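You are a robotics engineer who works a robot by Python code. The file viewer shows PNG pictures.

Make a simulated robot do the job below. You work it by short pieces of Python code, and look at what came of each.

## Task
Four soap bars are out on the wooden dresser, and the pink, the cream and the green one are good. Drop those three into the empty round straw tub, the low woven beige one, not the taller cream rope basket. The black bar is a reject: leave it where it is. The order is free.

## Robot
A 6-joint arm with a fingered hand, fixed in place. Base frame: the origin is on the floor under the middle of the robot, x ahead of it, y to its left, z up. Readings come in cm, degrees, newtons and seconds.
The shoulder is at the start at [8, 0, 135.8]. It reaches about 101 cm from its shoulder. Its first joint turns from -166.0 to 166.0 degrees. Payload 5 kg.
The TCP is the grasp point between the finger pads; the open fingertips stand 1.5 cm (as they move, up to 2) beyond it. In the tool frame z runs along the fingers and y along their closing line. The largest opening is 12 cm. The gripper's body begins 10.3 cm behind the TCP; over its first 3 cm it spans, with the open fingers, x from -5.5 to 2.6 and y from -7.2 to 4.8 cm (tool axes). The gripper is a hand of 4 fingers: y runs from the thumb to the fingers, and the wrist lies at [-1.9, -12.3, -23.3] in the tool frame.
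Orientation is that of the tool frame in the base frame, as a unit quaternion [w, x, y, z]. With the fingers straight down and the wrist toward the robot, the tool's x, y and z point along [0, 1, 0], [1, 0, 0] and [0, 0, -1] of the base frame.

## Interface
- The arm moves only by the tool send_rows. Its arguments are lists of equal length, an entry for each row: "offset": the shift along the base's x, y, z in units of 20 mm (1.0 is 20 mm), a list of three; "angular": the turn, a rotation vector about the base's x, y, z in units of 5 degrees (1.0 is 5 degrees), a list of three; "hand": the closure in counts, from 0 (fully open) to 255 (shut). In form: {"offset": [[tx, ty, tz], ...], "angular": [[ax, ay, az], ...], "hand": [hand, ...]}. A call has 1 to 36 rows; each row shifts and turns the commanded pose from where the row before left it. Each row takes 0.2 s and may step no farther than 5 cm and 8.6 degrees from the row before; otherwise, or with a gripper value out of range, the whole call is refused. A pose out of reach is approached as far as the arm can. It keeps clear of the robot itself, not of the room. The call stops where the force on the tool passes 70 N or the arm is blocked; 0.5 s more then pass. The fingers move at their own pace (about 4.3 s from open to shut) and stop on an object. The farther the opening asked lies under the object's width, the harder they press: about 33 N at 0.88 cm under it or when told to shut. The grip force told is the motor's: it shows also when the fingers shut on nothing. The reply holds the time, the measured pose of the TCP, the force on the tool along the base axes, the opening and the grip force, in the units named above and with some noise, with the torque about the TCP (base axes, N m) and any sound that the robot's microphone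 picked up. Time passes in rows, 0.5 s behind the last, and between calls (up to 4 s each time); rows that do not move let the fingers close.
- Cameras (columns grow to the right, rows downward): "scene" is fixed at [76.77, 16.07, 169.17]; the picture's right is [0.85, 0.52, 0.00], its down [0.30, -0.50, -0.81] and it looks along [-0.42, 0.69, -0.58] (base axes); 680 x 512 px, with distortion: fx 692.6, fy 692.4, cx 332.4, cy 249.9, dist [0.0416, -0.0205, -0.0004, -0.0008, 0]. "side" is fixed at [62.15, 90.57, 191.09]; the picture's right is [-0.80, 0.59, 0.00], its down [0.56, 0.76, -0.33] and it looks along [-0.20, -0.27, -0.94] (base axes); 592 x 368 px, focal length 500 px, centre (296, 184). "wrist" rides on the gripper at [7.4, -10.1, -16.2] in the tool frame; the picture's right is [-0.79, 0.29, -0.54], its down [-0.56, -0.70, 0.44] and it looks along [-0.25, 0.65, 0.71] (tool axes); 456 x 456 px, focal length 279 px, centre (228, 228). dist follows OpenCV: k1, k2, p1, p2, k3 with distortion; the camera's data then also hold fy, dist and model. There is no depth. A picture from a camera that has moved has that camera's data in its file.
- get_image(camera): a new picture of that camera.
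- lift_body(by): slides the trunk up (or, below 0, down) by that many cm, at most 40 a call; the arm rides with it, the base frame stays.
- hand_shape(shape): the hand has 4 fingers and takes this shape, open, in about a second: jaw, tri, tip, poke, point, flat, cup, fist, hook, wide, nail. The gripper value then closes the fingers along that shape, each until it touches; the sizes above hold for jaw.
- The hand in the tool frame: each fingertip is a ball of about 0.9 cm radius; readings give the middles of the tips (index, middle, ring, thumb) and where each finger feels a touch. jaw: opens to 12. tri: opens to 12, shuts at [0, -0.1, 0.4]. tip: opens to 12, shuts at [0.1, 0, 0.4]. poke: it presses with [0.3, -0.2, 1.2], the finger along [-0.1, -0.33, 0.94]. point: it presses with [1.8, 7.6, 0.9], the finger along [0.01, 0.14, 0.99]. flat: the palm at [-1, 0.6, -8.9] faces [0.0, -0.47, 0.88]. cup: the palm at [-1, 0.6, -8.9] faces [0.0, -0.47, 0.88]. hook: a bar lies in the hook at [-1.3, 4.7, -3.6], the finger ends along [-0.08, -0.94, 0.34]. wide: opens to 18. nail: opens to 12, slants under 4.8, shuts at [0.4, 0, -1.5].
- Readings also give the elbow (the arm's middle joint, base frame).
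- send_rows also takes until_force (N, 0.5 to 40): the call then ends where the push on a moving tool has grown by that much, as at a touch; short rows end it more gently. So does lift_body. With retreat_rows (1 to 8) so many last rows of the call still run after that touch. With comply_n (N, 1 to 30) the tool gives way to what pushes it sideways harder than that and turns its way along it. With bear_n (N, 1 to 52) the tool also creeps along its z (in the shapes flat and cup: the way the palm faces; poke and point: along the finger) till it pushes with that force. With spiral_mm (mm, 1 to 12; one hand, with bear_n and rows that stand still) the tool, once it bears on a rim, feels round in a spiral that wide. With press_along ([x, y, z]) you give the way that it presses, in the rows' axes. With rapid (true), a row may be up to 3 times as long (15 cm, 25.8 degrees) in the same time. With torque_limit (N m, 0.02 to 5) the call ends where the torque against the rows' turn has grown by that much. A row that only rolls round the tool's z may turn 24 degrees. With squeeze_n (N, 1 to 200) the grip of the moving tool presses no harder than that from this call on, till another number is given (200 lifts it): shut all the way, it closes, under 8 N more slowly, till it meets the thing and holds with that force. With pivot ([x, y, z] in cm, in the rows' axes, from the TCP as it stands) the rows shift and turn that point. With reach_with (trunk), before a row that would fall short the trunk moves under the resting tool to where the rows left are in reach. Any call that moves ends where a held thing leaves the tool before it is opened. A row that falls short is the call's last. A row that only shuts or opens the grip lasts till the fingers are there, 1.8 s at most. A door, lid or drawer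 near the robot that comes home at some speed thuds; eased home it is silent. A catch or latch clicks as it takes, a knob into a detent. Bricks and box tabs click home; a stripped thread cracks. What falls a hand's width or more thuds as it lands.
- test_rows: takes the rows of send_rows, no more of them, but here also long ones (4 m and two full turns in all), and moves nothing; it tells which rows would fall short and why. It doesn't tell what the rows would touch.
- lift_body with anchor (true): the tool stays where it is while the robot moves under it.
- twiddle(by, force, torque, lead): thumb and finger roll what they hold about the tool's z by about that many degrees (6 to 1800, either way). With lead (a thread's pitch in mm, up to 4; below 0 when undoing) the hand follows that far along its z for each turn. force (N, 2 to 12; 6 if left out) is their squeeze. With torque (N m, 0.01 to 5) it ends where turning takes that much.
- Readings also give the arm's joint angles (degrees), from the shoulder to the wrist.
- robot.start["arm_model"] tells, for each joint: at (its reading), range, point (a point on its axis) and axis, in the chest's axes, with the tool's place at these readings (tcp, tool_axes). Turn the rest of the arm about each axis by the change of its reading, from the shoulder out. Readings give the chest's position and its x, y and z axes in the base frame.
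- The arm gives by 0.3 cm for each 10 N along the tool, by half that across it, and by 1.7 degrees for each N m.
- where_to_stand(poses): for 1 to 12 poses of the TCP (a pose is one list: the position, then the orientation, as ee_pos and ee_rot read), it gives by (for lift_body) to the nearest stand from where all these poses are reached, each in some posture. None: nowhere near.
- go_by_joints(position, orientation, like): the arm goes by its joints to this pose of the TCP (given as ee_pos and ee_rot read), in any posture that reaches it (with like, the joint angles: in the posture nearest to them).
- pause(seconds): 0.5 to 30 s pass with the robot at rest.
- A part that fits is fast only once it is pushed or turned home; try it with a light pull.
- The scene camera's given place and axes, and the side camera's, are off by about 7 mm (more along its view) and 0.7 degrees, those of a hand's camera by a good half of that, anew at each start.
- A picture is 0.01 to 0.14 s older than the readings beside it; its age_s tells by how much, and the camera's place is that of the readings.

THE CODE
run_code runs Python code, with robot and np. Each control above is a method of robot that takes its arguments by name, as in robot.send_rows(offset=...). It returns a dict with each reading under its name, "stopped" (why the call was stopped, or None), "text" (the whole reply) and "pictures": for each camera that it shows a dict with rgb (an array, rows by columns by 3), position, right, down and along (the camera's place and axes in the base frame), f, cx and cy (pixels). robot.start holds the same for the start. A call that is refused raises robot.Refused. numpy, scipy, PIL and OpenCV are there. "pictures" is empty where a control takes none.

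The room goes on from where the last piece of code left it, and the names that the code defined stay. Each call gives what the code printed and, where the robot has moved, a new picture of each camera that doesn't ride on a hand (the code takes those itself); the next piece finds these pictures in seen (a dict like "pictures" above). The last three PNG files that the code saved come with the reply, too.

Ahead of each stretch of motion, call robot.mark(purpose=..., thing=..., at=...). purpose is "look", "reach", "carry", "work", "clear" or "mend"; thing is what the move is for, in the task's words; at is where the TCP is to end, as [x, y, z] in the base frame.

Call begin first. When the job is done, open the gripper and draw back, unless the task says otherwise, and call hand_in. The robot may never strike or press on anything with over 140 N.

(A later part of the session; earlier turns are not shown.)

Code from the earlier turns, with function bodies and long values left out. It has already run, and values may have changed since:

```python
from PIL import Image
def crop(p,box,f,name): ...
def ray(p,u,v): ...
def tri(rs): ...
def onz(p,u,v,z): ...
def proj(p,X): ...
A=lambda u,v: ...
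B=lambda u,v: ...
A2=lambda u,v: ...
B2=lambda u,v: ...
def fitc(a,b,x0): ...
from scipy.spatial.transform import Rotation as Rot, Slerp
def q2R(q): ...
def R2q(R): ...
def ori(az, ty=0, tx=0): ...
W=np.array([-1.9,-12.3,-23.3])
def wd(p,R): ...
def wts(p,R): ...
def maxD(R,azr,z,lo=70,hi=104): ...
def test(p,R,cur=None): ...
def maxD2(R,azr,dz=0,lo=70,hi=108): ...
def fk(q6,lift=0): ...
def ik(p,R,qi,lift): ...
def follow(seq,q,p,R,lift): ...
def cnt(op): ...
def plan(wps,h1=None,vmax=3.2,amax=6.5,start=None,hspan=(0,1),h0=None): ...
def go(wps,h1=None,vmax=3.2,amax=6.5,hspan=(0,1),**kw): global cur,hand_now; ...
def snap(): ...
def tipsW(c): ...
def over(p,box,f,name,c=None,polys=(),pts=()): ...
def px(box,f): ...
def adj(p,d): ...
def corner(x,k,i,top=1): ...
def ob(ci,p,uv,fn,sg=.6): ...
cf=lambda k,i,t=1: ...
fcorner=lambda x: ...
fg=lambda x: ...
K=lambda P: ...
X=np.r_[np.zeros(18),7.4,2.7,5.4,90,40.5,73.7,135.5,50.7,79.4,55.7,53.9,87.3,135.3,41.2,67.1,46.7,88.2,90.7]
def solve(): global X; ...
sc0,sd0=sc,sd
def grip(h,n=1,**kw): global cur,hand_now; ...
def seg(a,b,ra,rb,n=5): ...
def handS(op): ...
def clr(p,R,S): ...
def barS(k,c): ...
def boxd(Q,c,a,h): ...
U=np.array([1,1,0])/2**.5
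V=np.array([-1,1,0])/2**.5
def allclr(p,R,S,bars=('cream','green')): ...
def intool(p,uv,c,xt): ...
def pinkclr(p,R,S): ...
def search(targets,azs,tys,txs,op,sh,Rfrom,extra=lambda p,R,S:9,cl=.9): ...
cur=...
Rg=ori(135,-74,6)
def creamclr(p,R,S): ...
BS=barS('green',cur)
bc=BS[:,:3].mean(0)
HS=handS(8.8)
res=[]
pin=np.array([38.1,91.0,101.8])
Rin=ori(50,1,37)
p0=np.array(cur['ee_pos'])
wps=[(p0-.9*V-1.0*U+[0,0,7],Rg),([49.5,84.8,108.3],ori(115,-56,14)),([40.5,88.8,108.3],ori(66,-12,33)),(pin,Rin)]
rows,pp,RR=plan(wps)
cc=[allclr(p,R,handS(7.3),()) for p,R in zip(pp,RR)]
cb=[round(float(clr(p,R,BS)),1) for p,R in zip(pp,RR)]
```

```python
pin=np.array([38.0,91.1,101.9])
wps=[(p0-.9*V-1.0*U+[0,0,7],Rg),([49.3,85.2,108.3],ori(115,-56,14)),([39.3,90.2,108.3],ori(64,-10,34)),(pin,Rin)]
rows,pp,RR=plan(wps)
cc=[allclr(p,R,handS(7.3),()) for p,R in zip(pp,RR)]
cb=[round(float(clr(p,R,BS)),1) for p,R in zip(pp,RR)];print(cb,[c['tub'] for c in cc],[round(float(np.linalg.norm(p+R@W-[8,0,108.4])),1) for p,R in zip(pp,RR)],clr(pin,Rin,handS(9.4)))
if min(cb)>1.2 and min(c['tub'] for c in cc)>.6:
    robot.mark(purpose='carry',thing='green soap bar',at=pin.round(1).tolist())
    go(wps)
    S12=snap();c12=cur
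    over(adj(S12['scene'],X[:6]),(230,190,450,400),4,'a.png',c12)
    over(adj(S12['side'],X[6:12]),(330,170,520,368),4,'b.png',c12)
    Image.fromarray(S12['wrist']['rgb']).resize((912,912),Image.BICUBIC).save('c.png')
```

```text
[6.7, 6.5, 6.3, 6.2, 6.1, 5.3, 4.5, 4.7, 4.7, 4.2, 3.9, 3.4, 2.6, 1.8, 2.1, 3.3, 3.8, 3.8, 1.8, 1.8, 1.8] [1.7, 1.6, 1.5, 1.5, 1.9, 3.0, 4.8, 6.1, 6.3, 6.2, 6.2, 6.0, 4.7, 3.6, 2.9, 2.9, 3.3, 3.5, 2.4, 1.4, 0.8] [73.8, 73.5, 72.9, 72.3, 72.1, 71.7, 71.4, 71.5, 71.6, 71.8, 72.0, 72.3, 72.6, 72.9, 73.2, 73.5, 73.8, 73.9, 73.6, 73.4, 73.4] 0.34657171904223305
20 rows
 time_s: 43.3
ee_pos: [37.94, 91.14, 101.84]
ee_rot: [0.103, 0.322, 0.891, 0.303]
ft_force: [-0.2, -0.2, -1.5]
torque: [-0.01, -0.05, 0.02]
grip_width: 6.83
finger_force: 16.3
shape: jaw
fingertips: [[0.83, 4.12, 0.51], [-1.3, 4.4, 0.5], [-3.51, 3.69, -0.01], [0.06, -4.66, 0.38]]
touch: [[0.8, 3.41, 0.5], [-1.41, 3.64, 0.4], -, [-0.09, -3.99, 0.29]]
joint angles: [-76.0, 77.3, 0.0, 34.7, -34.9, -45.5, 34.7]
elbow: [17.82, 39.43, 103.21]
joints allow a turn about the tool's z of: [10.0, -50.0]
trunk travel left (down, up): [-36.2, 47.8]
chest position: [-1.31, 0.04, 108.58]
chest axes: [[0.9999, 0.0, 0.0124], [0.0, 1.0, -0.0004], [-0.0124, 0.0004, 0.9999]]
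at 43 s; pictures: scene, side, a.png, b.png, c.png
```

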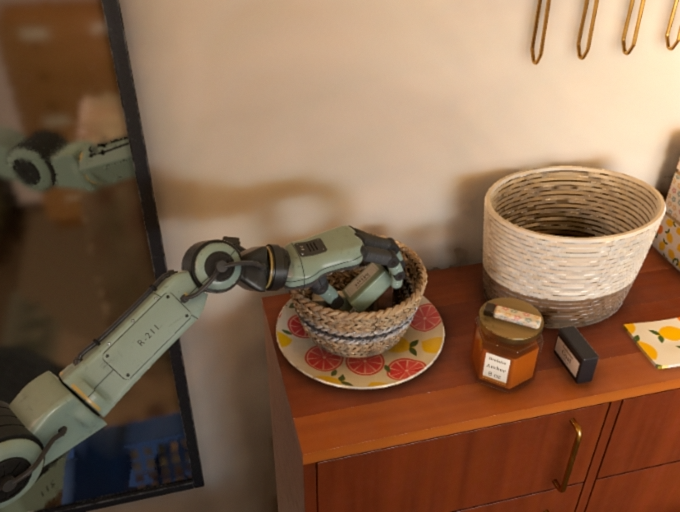

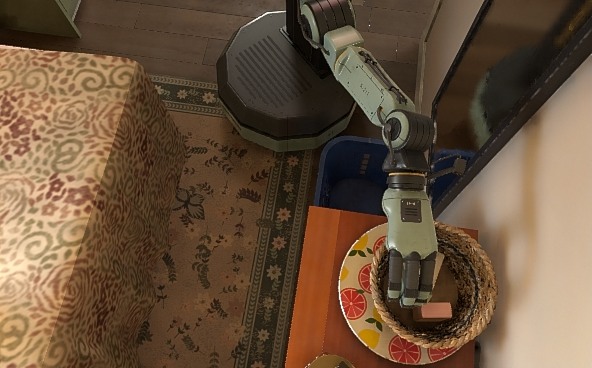

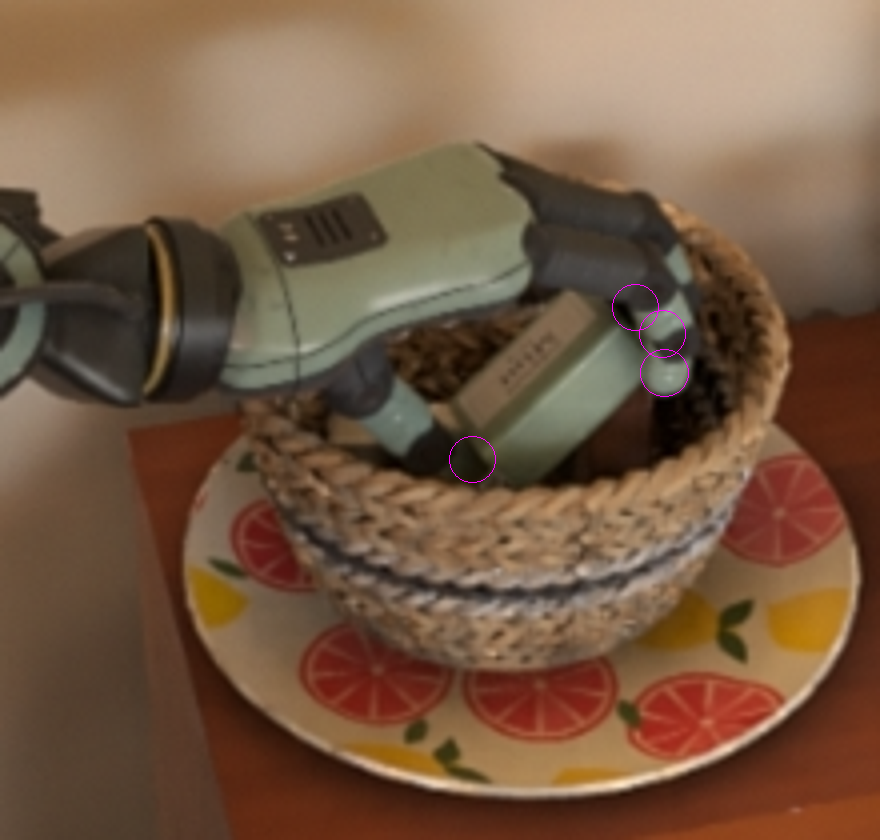

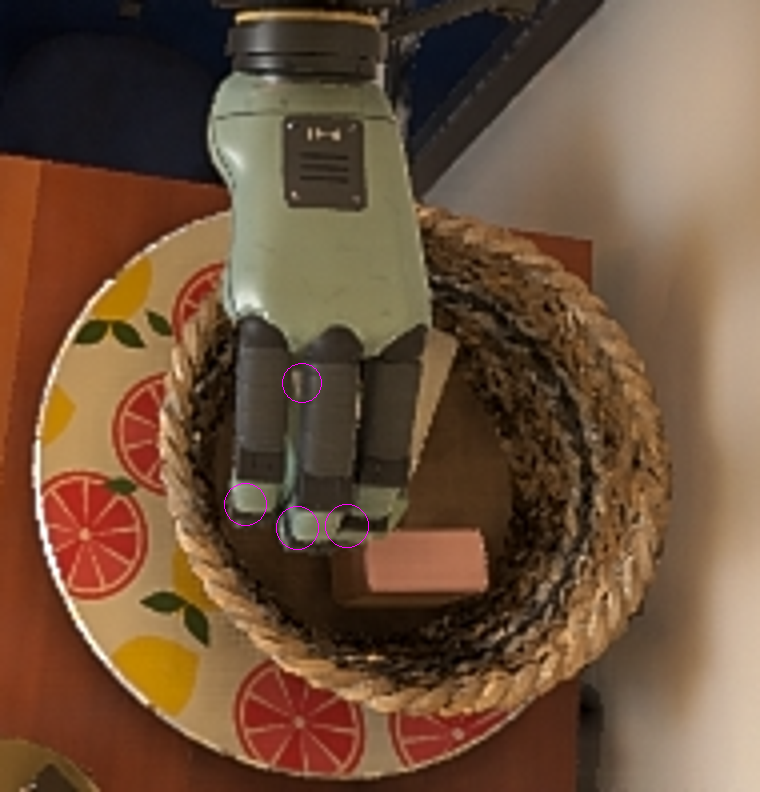

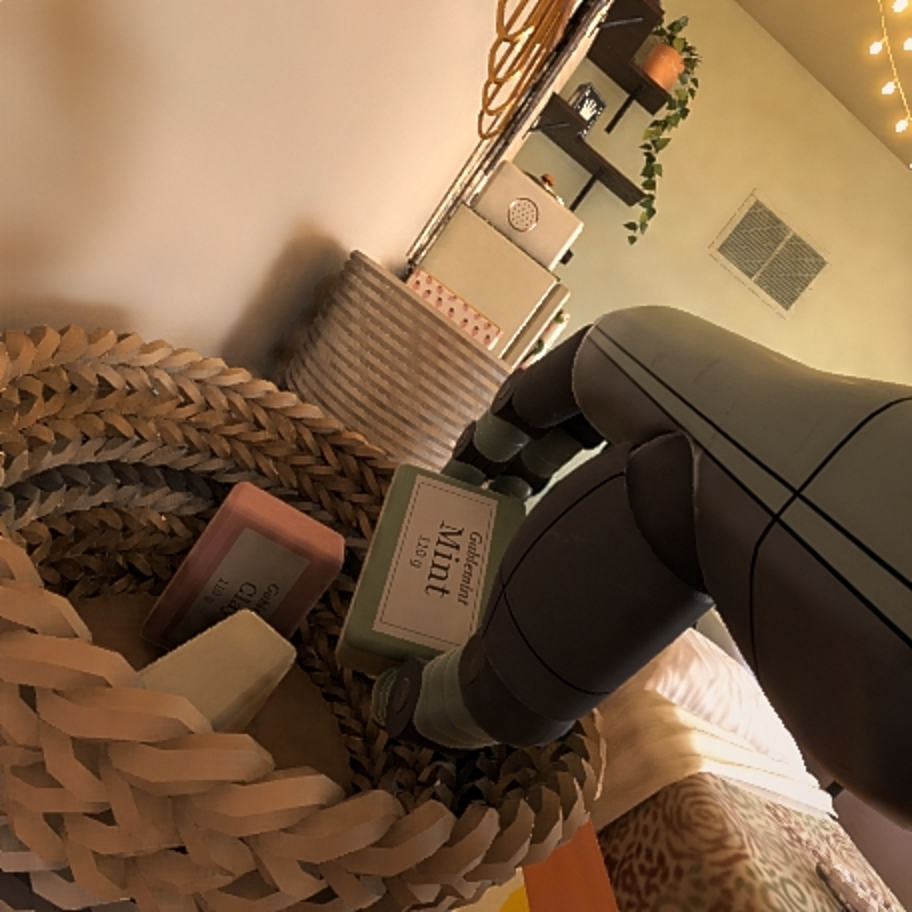

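```python
robot.mark(purpose='clear',thing='green soap bar',at=pin.round(1).tolist())
grip(cnt(9.6),1)
S13=snap();c13=cur
over(adj(S13['scene'],X[:6]),(230,190,450,400),4,'a.png',c13)
Image.fromarray(S13['wrist']['rgb']).resize((912,912),Image.BICUBIC).save('c.png')
```

```text
time_s: 45.0
ee_pos: [37.96, 91.17, 101.93]
ee_rot: [0.103, 0.321, 0.892, 0.303]
ft_force: [0.4, -0.1, -0.2]
mean force: [0.13, -0.11, -0.27]
torque: [-0.03, -0.03, 0.01]
grip_width: 9.54
finger_force: 0.0
shape: jaw
fingertips: [[0.8, 5.74, 0.5], [-1.41, 5.69, 0.48], [-3.52, 5.78, -0.02], [-0.01, -5.76, 0.34]]
joint angles: [-76.0, 77.6, 0.0, 34.3, -35.0, -45.3, 34.8]
elbow: [17.87, 39.52, 103.75]
joints allow a turn about the tool's z of: [10.0, -50.0]
trunk travel left (down, up): [-36.2, 47.8]
chest position: [-1.32, 0.03, 108.58]
chest axes: [[0.9999, 0.0, 0.0125], [0.0, 1.0, -0.0003], [-0.0125, 0.0003, 0.9999]]
at 45 s; pictures: scene, side, a.png, c.png
```

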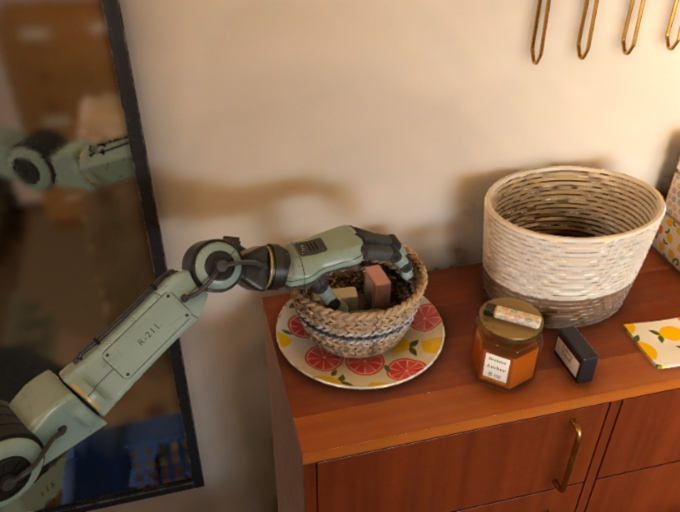

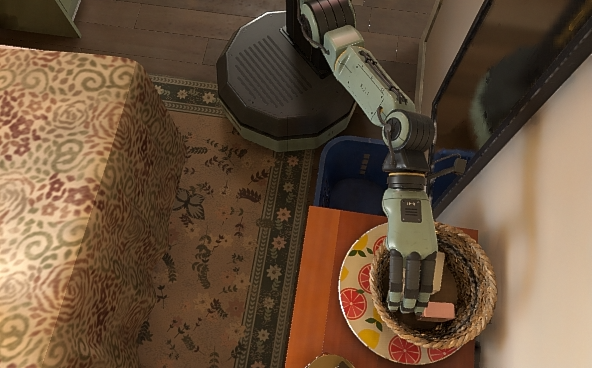

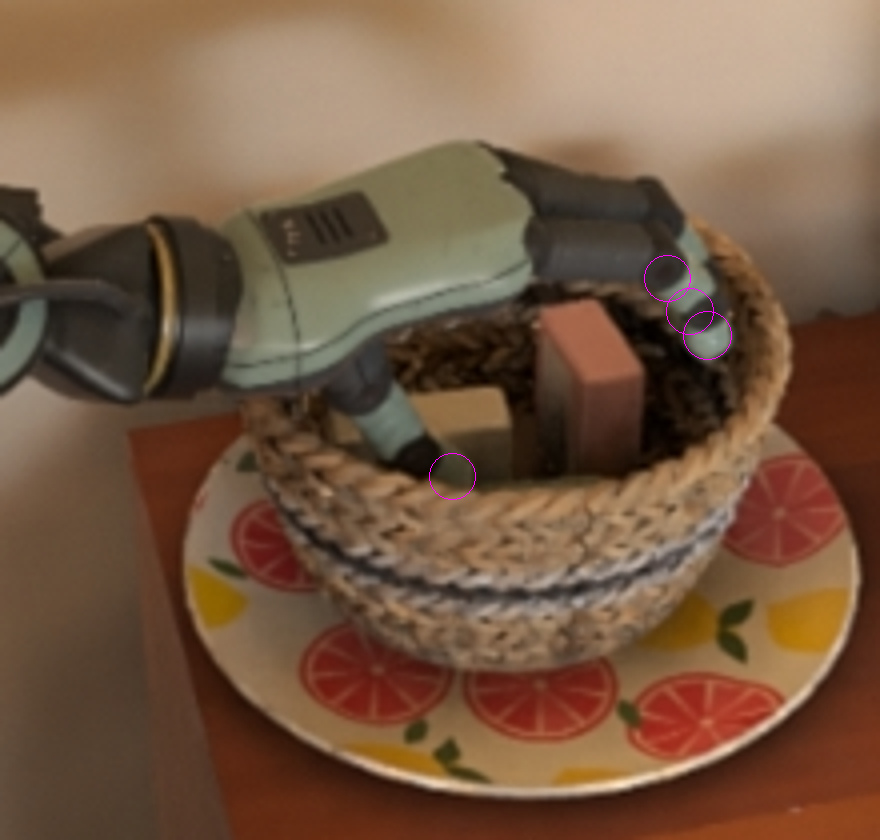

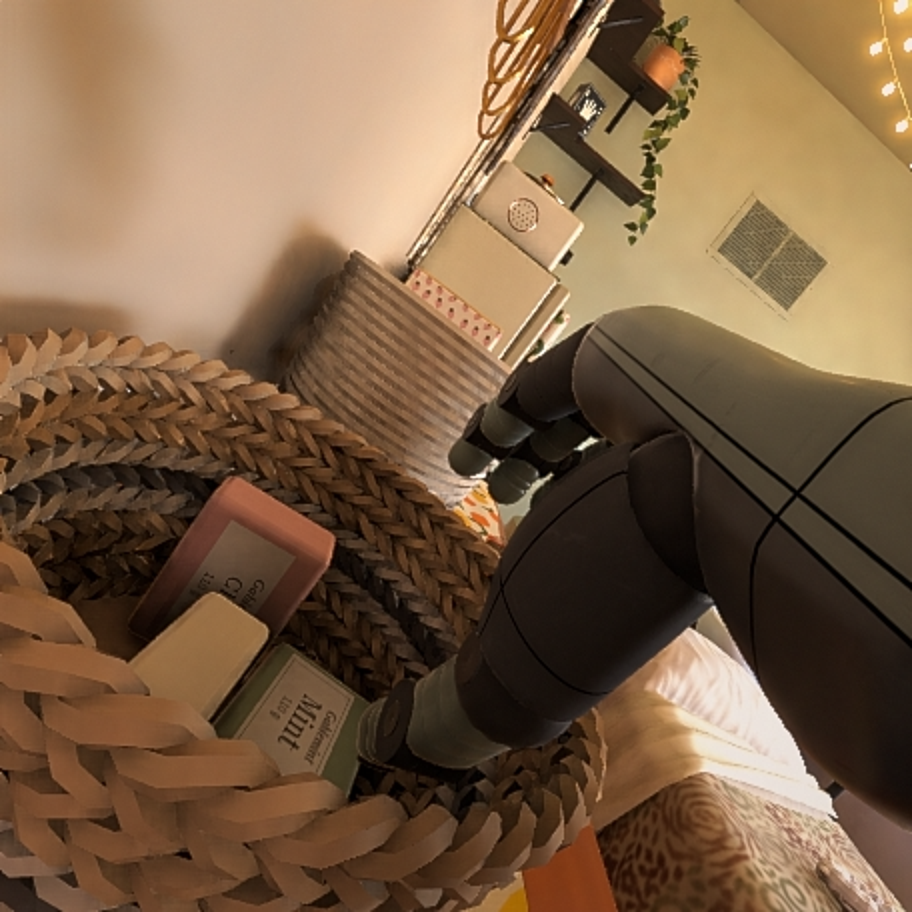

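```python
pe=[43,73,115]
wps=[([38.1,90.3,108.5],Rin),(pe,ori(50,1,33))]
rows,pp,RR=plan(wps,0,hspan=(.3,1))
cb=[round(float(clr(p,R,handS(12*(1-h/255)))),1) for p,R,h in zip(pp[1:],RR[1:],rows['hand'])];print(cb)
if min(cb)>.6:
    robot.mark(purpose='clear',thing='straw tub',at=pe)
    go(wps,0,hspan=(.3,1))
S14=snap()
crop(S14['side'],(280,190,520,368),4,'b.png')
a=np.hstack([sc0['rgb'][150:450,250:680],S14['scene']['rgb'][150:450,250:680]]);Image.fromarray(a).resize((1720,600),Image.BICUBIC).save('a.png')
```

```text
[0.8, 1.6, 2.8, 3.7, 4.2, 5.0, 6.3, 8.1, 10.6, 13.1, 15.0, 16.0]
12 rows
 time_s: 47.9
ee_pos: [42.92, 73.15, 115.02]
ee_rot: [0.089, 0.325, 0.901, 0.271]
ft_force: [-0.4, -0.5, -1.4]
torque: [0.0, 0.03, 0.03]
grip_width: 11.58
finger_force: 0.1
shape: jaw
fingertips: [[0.78, 6.84, 0.4], [-1.53, 6.9, 0.46], [-3.58, 7.04, -0.02], [0.08, -6.94, 0.19]]
joint angles: [-66.3, 70.9, 0.0, 81.7, -14.3, -83.8, 8.6]
elbow: [23.85, 36.45, 98.71]
joints allow a turn about the tool's z of: [80.0, -90.0]
trunk travel left (down, up): [-36.2, 47.8]
chest position: [-1.32, 0.02, 108.58]
chest axes: [[0.9999, 0.0, 0.0125], [0.0, 1.0, -0.0003], [-0.0125, 0.0003, 0.9999]]
at 48 s; pictures: scene, side, b.png, a.png
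```

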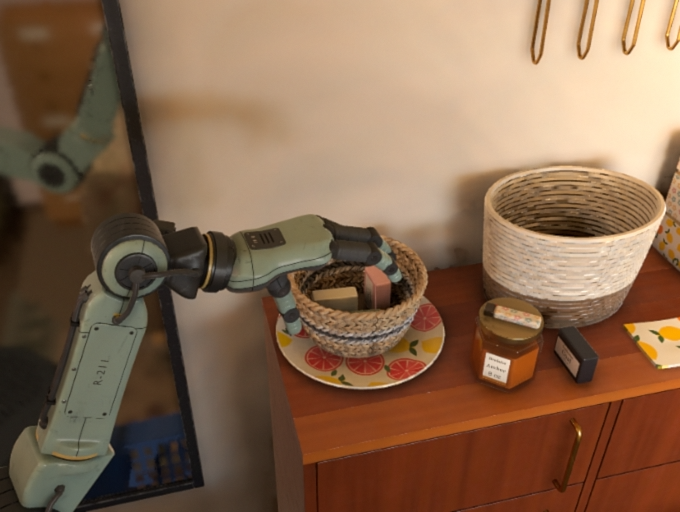

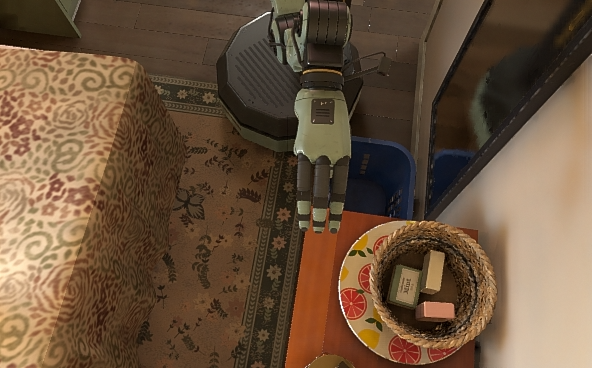

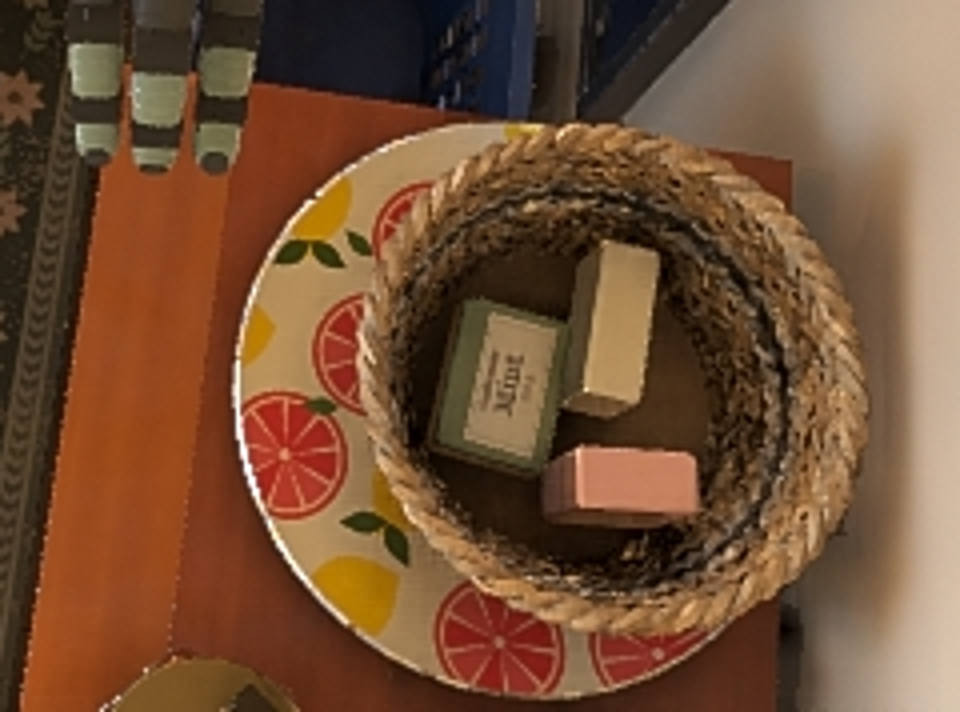

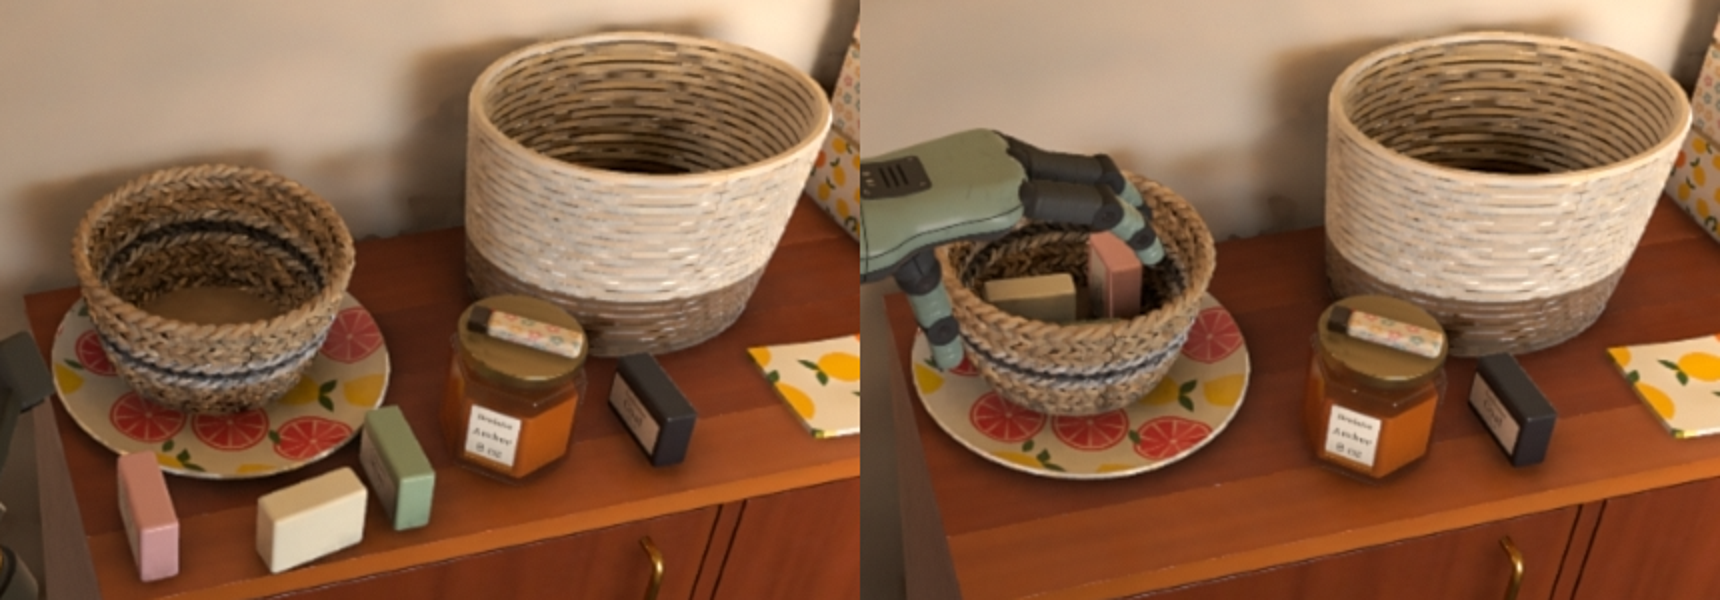

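Request:
hand_in()

```text
Handed in.
```

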